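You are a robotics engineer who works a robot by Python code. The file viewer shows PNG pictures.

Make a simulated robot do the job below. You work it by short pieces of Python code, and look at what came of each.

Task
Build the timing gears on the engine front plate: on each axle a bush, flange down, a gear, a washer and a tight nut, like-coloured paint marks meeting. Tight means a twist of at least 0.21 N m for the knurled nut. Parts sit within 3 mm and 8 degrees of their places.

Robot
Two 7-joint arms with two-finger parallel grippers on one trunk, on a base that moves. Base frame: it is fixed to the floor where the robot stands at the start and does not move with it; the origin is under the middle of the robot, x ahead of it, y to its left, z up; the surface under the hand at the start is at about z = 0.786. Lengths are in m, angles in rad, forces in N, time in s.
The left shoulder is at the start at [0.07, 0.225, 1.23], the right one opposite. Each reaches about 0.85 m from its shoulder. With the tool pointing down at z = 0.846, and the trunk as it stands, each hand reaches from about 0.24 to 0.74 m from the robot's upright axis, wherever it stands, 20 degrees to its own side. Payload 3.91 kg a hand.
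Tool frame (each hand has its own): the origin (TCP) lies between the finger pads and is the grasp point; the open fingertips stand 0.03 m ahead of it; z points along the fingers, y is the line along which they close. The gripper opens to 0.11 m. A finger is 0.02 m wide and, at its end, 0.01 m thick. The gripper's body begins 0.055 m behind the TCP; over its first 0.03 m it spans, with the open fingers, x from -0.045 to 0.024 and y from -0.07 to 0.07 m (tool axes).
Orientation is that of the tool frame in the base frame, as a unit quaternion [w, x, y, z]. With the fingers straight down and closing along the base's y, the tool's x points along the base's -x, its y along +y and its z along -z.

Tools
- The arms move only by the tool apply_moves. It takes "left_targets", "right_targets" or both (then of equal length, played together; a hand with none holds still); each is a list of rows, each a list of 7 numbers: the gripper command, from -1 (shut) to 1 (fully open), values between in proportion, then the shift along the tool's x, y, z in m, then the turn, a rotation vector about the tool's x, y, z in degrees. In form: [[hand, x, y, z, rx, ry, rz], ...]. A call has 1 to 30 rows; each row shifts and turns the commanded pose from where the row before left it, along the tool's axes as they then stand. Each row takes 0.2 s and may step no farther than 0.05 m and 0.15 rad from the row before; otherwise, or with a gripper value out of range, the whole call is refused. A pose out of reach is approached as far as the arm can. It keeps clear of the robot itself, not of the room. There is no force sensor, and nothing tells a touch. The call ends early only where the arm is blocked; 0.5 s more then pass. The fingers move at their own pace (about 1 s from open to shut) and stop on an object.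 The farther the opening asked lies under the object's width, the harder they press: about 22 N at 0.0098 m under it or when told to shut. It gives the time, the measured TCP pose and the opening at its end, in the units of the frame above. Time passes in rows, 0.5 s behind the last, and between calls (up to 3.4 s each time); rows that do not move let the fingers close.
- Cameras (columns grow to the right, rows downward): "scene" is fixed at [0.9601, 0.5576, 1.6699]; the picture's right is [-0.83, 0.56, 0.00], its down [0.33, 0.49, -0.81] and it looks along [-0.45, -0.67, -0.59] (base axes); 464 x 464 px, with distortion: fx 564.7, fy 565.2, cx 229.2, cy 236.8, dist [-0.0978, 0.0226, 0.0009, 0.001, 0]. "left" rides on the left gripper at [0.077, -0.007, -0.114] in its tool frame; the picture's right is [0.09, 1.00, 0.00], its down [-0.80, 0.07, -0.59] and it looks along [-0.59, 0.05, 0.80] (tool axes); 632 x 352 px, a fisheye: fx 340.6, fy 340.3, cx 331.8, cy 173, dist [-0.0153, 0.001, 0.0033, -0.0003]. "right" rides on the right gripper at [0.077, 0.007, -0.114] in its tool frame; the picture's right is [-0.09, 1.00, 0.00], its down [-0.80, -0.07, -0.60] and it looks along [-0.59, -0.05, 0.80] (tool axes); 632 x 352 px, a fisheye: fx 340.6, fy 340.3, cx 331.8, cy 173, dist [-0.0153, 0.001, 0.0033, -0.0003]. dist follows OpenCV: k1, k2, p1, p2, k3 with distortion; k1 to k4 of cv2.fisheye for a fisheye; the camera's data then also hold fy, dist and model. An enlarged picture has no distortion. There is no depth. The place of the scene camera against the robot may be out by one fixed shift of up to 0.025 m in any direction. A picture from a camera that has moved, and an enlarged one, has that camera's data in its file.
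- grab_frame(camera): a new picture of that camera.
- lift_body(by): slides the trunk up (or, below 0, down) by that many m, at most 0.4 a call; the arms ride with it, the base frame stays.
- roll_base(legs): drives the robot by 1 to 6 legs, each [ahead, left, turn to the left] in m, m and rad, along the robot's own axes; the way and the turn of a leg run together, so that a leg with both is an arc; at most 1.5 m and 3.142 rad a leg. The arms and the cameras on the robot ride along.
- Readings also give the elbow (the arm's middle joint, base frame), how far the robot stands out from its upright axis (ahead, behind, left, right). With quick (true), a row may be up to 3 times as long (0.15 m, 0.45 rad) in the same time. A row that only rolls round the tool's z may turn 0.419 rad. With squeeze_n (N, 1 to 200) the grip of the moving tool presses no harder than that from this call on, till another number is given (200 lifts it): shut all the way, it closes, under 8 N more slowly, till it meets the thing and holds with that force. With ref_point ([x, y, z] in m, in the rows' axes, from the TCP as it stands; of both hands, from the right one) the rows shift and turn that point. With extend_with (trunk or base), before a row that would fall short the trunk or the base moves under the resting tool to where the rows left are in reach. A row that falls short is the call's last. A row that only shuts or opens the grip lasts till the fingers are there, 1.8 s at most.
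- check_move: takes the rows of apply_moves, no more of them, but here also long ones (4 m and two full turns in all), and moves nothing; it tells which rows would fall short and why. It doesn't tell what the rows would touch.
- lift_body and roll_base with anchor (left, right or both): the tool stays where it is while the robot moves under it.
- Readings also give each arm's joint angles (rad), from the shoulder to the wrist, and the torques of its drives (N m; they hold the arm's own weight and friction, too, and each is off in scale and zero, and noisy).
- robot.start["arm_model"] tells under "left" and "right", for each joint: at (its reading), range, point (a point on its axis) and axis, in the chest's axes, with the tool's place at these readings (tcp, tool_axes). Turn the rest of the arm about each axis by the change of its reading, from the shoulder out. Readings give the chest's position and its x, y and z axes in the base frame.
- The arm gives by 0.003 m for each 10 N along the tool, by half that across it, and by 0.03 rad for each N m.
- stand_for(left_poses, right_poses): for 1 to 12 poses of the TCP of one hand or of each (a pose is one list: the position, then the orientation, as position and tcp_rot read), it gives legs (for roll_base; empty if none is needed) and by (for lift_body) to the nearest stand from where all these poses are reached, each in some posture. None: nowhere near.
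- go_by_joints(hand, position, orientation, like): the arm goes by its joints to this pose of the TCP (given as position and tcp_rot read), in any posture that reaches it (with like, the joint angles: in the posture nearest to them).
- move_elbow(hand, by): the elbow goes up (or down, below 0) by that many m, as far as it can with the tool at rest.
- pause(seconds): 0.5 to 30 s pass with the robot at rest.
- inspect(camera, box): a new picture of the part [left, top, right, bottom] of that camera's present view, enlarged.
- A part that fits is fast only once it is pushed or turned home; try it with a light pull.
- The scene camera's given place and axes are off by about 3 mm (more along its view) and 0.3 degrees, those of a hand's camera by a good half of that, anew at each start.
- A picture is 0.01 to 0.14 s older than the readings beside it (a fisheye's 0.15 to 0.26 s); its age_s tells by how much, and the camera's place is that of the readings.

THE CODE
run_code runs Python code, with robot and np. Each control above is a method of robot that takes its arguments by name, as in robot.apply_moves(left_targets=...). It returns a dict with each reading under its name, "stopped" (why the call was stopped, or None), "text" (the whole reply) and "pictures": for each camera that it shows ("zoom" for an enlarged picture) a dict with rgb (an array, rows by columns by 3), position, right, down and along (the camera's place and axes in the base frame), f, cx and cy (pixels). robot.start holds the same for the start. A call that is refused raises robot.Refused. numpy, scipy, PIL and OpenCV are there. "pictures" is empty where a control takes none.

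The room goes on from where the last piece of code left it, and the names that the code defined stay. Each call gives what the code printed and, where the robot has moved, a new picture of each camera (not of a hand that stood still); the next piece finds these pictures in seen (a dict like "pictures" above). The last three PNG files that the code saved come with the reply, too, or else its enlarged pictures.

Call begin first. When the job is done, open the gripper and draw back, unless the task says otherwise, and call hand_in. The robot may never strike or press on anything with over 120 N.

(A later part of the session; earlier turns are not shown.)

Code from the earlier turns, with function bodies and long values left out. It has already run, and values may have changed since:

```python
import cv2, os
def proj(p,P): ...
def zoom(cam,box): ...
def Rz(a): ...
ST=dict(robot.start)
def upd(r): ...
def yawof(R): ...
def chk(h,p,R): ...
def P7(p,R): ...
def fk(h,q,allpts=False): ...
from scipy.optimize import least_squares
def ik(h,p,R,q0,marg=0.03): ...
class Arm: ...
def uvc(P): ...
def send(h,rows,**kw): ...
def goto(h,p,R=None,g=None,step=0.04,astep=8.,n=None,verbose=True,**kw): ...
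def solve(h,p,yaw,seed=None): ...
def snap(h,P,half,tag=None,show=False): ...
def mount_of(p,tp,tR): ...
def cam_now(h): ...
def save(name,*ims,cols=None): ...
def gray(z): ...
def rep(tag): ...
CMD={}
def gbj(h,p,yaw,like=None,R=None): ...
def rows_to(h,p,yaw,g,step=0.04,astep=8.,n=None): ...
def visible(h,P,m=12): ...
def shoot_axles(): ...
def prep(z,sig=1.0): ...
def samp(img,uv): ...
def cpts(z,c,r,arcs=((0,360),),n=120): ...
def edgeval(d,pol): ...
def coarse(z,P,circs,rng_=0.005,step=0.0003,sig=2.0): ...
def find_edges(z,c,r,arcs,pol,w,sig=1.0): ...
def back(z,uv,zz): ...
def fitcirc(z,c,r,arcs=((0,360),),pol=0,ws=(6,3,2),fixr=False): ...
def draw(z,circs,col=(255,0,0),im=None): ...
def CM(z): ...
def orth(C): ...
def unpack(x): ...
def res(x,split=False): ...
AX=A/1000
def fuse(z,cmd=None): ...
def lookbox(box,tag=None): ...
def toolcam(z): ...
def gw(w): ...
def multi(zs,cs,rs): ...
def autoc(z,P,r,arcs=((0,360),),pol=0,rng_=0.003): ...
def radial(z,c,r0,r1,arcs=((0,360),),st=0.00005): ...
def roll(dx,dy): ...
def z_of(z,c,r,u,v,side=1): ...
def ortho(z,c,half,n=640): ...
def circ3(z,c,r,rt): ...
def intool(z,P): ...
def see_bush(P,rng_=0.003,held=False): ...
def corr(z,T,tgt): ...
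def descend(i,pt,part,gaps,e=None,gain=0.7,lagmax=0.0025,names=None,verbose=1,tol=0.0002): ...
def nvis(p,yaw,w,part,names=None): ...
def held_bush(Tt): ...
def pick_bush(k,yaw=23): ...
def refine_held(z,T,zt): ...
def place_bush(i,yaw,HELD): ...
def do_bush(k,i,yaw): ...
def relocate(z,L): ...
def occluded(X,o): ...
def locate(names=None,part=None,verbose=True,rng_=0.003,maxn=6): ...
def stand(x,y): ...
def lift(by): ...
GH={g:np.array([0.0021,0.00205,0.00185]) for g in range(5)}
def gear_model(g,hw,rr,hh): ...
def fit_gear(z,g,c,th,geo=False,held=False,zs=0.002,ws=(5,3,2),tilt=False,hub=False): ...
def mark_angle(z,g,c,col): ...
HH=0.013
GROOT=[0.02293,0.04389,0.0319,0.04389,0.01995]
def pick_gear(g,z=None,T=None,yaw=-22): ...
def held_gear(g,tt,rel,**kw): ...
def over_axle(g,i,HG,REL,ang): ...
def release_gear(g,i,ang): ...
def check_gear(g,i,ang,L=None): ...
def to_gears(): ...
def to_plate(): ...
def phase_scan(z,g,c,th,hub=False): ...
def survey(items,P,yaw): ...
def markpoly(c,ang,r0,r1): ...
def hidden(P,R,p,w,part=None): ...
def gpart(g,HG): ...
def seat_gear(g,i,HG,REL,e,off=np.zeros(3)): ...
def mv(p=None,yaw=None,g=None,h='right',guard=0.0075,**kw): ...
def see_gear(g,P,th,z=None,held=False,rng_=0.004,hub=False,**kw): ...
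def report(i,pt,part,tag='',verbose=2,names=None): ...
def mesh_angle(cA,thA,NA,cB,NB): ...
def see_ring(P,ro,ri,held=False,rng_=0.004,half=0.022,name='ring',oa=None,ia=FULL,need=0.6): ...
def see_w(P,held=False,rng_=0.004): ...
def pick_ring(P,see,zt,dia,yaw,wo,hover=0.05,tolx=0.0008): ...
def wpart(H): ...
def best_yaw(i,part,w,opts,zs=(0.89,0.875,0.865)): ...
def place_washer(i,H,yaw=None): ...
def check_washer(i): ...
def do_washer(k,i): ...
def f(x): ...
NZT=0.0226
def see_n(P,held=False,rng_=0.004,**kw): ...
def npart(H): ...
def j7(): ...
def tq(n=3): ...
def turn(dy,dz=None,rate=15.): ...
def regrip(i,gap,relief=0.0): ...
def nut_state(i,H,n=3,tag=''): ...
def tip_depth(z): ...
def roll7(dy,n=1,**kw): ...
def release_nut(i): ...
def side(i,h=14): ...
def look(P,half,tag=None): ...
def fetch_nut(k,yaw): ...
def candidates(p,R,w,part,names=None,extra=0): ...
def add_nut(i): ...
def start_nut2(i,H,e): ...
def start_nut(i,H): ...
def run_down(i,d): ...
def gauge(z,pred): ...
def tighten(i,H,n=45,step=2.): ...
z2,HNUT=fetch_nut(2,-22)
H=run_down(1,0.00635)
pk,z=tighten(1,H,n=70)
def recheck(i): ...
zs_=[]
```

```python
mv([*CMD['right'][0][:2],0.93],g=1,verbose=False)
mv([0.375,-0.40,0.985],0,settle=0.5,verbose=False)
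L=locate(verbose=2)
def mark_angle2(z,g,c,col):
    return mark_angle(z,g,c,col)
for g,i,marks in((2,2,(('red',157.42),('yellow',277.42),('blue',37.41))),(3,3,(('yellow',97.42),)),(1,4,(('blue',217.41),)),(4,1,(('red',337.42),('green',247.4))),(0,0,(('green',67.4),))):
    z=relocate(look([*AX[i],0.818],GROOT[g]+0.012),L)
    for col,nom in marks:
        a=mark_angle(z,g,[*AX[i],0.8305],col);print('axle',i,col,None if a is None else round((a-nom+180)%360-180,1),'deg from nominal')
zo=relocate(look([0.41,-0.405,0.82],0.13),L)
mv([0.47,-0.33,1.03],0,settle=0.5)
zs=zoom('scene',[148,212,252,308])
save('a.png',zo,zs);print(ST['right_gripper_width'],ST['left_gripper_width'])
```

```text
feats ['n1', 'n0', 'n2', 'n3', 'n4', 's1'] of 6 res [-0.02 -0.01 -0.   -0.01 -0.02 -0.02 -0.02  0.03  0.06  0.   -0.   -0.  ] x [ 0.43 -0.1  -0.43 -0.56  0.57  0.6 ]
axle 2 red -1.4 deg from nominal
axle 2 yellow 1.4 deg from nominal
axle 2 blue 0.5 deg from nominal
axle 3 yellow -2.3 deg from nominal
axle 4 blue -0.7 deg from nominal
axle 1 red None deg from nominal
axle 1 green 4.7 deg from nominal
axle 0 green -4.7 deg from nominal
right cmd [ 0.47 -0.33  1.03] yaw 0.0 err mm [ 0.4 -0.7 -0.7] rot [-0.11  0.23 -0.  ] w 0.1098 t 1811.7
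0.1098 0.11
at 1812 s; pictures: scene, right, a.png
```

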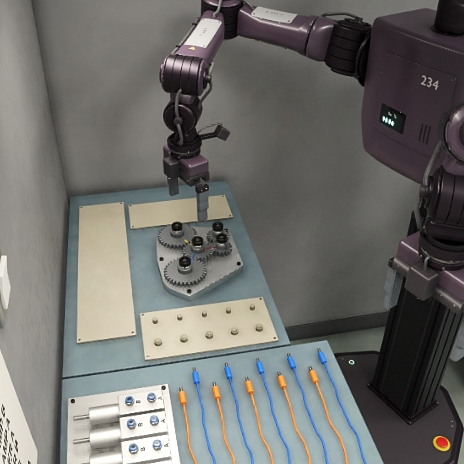

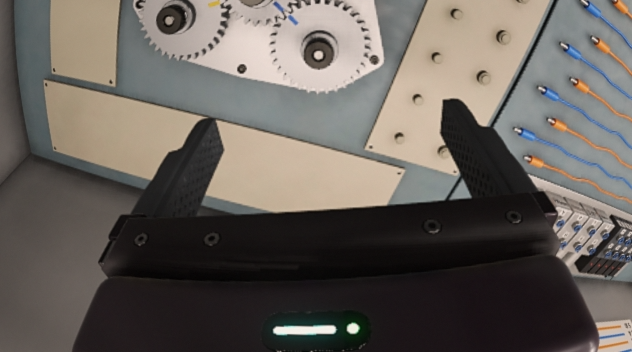

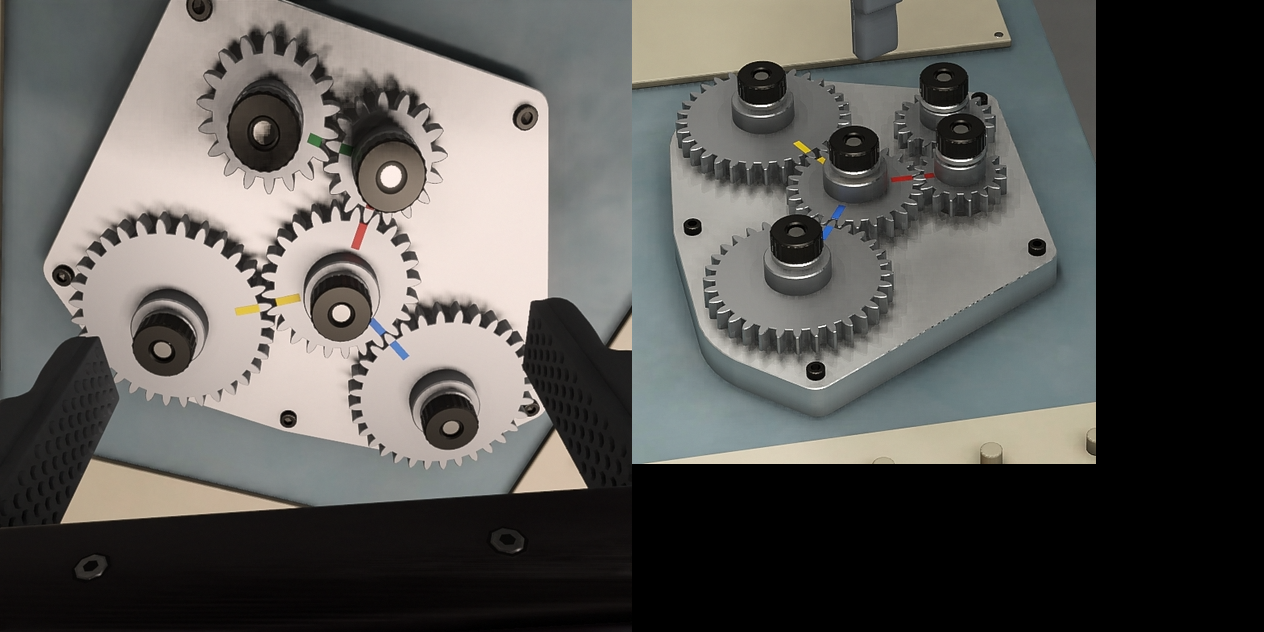

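```python
def teeth(g,i,nom,L):
    z=relocate(look([*AX[i],0.818],GROOT[g]+0.012),L);c=np.array([*AX[i],0.8305])
    th=phase_scan(z,g,c,nom)
    img=prep(z);P,Nn,kind=gear_model(g,GH[g],GROOT[g],HH);m=kind>0;P=P[m];Nn=Nn[m]
    x=np.array([c[0]*1000,c[1]*1000,th])
    Wd=lambda x:(P@Rz(x[2]).T+[x[0]/1000,x[1]/1000,0.8305],Nn@Rz(x[2]).T)
    X,_=Wd(x);vis=np.array([not occluded(p+[0,0,0.0025],z['position']) and not hidden(p,z['R'],z['p'],0.11) for p in X])
    for w in (7,4,2):
        X,N_=Wd(x);uv=proj(z,X);tt=proj(z,X+1e-4*np.c_[-N_[:,1],N_[:,0],N_[:,2]])-uv;nn=np.c_[tt[:,1],-tt[:,0]];nn/=np.linalg.norm(nn,axis=1)[:,None]
        s=np.arange(-w,w+.01,0.25);U=uv[:,None]+nn[:,None]*s[None,:,None];e=edgeval(samp(img,U+nn[:,None]*.75)-samp(img,U-nn[:,None]*.75),0)
        k=(e*np.exp(-0.5*(s/(w*.9))**2)).argmax(1);E=U[np.arange(len(k)),k];ok=vis&(k>0)&(k<len(s)-1)&(e[np.arange(len(k)),k]>1.5)&(uv.min(1)>3)&(uv.max(1)<628)
        so=least_squares(lambda y:(((proj(z,Wd(y)[0])-E)*nn).sum(1))[ok]/0.5,x,loss='cauchy');x=so.x
    im=z['rgb'].copy()
    for u,v in proj(z,Wd(x)[0])[vis]: cv2.circle(im,(int(u*16),int(v*16)),14,(255,0,255),-1,cv2.LINE_AA,4)
    print('axle',i,'off nominal %.2f deg'%(x[2]-nom),'centre',(x[:2]-AX[i]*1000).round(2),'q %.2f'%((np.abs(so.fun)<2).sum()/vis.sum()))
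    return im
ALL=((0,0,67.4),(4,1,337.42),(2,2,157.42),(3,3,97.42),(1,4,217.41))
mv([0.375,-0.40,0.975],0,settle=0.5,verbose=False)
L=locate(verbose=1);ims=[teeth(*a,L) for a in ALL]
upd(robot.pause(seconds=20))
L=locate(verbose=1);ims=[teeth(*a,L) for a in ALL]
save('a.png',*ims)
```

```text
axle 0 off nominal -4.67 deg centre [-0.04 -0.15] q 0.61
axle 1 off nominal -0.14 deg centre [0.56 0.19] q 0.46
axle 2 off nominal 0.16 deg centre [0.57 0.69] q 0.94
axle 3 off nominal -2.32 deg centre [ 0.05 -0.83] q 0.94
axle 4 off nominal -0.96 deg centre [0.62 0.35] q 0.98
axle 0 off nominal -4.93 deg centre [-0.18 -0.11] q 0.68
axle 1 off nominal -0.47 deg centre [0.43 0.17] q 0.40
axle 2 off nominal 0.17 deg centre [0.54 0.66] q 0.95
axle 3 off nominal -2.31 deg centre [ 0.05 -0.84] q 0.93
axle 4 off nominal -0.96 deg centre [0.69 0.4 ] q 0.98
at 1834 s; pictures: scene, right, a.png
```

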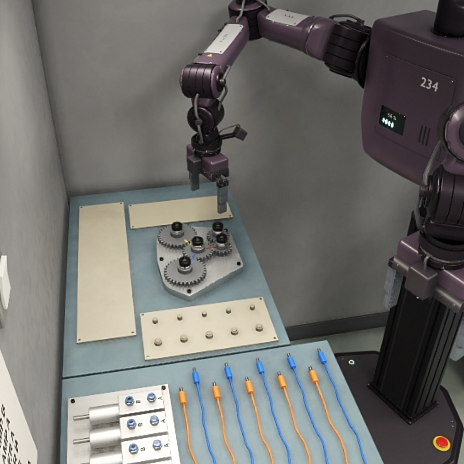

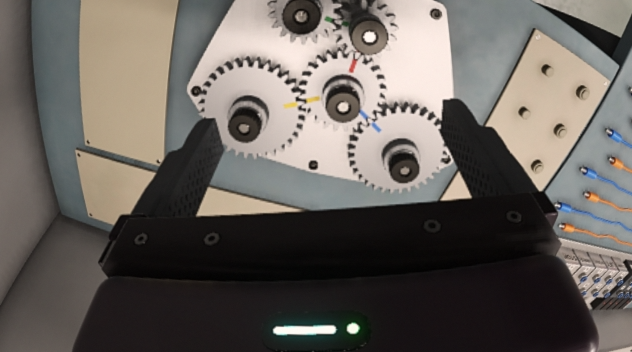

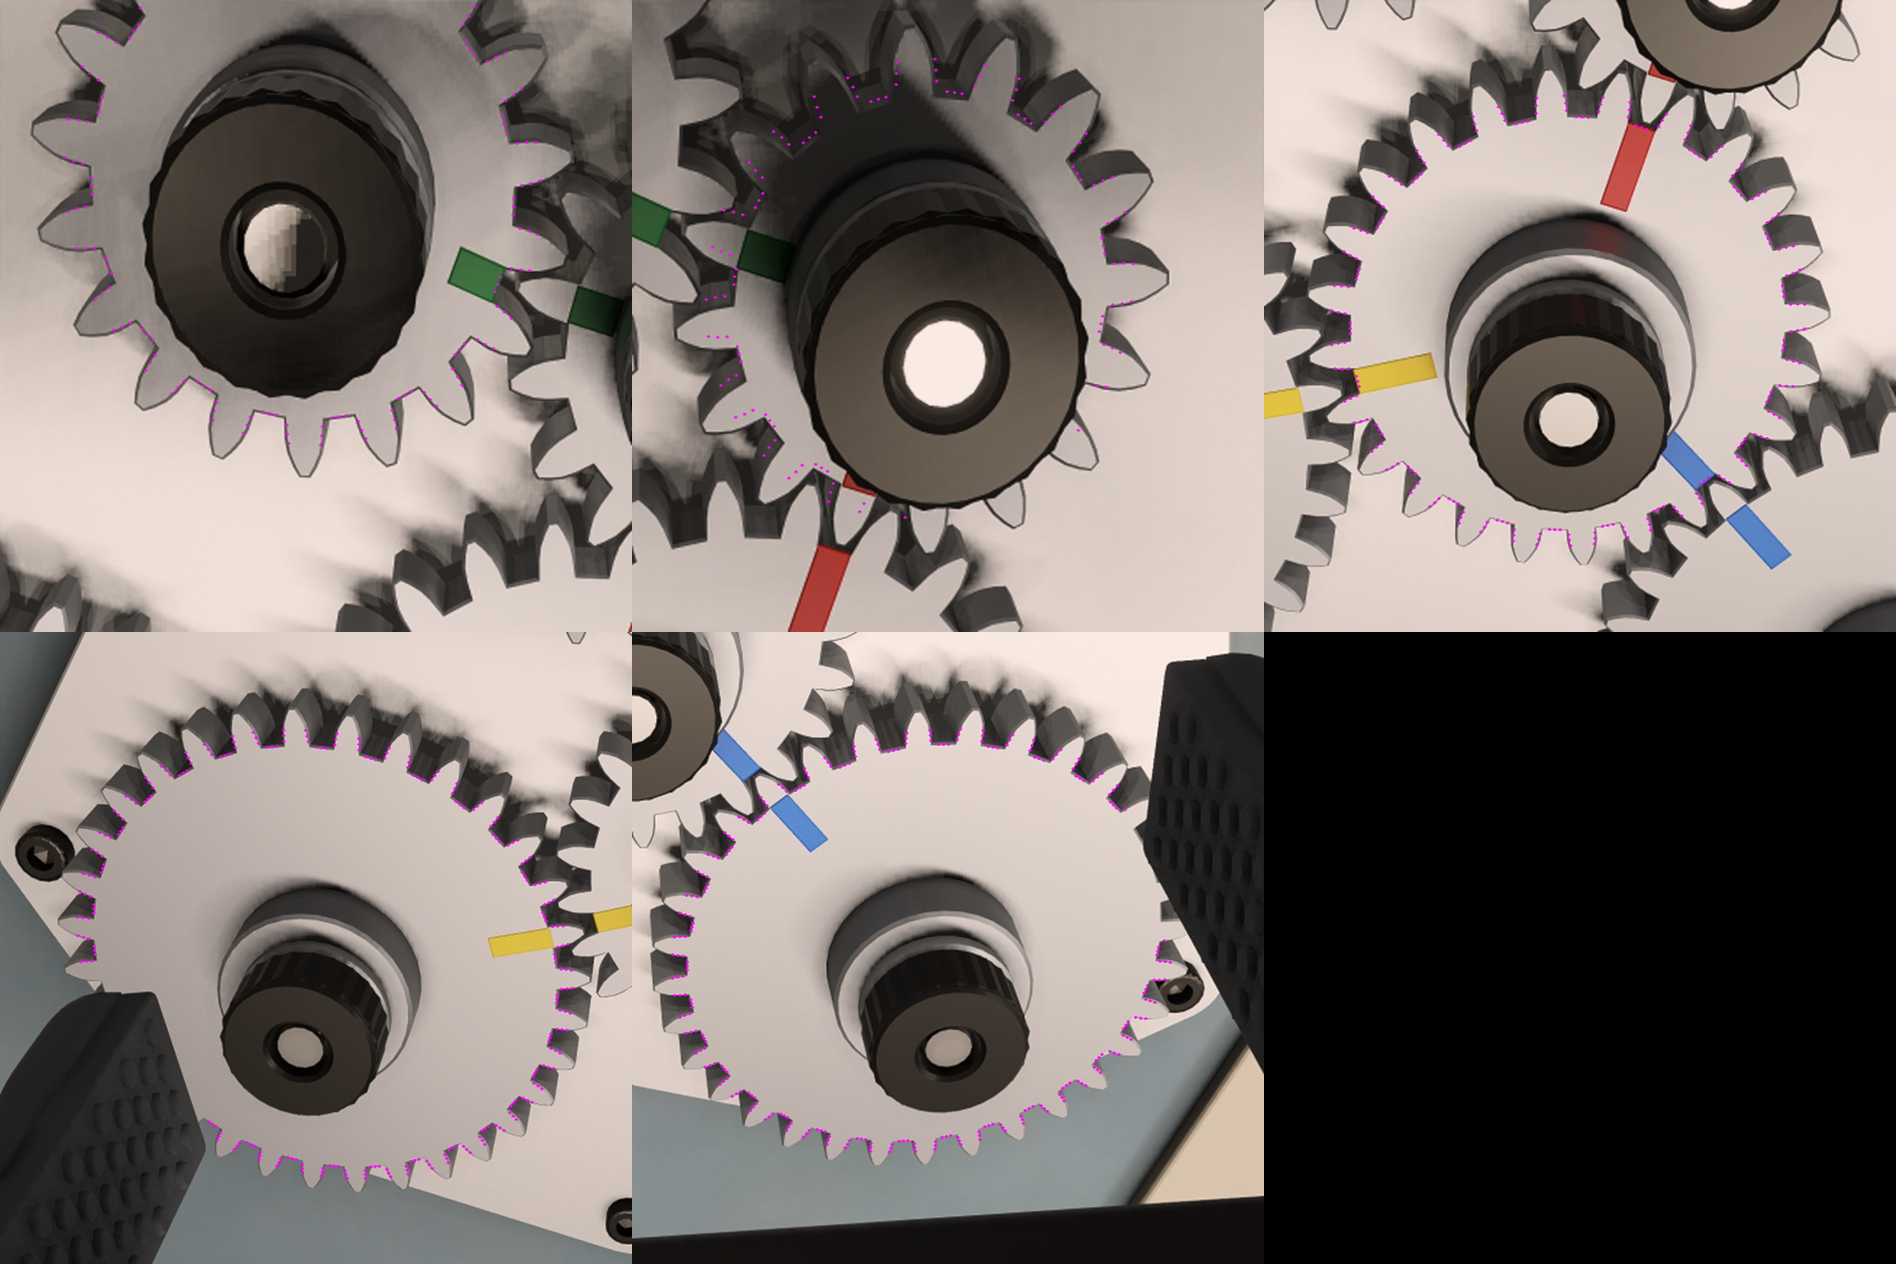

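```python
r=mv([0.47,-0.33,1.03],0,settle=0.5)
try:
    print(r['text'][:600])
except Exception as e:
    print(e, r)
```

```text
right cmd [ 0.47 -0.33  1.03] yaw 0.0 err mm [ 0.1 -0.7 -0.1] rot [-0.11  0.23 -0.  ] w 0.1098 t 1835.4
clock: 1834.9
left_position: [0.4414, 0.2666, 1.1399]
left_tcp_rot: [-0.002, -0.002, 1.0, 0.002]
left_gripper_width: 0.11
left_joint angles: [2.473, 1.045, -2.318, 2.039, -1.452, 0.396, 2.424]
left_joint torques: [11.28, -4.36, 6.69, -1.59, -0.18, 0.22, -0.05]
left_elbow: [0.2065, 0.4374, 1.4213]
right_position: [0.4701, -0.3294, 1.0296]
right_tcp_rot: [-0.002, 0.001, 1.0, -0.001]
right_gripper_width: 0.1098
right_joint angles: [1.943, 1.042, -2.061, 1.916, -1.356, 0.119, 2.416]
right_joint torques: [13.33, -2.71, 7.52, -0.78, -0.04, -0.1, -0.1]
right_elbow: [0.2521, -0.5118, 1.354]
right join
at 1835 s; pictures: scene, right
```

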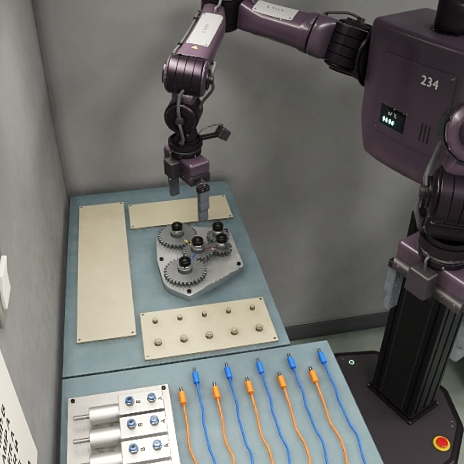

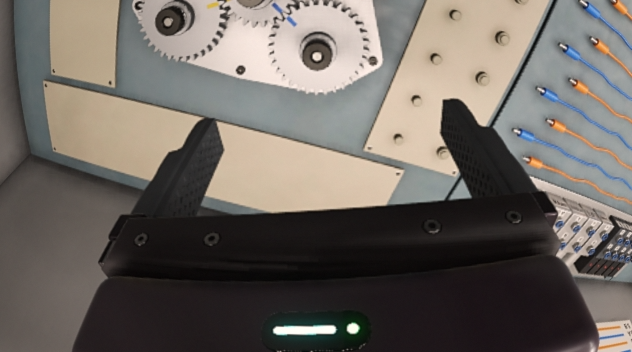

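```python
r=robot.inspect(camera='scene',box=[145,205,255,315])
print(r['text'][:200])
```

```text
4.20 times; it has an f, cx and cy of its own
at 1835 s; pictures: 3978_zoom.png
```

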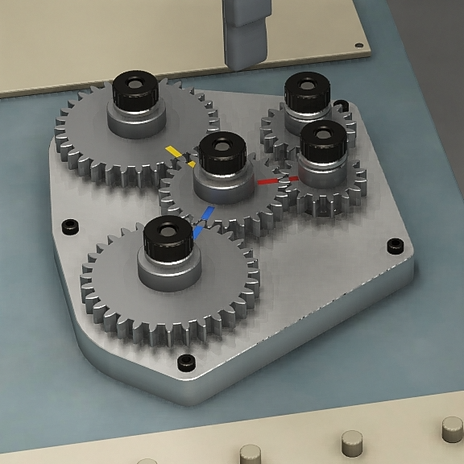

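Request:
hand_in()

```text
Handed in.
```

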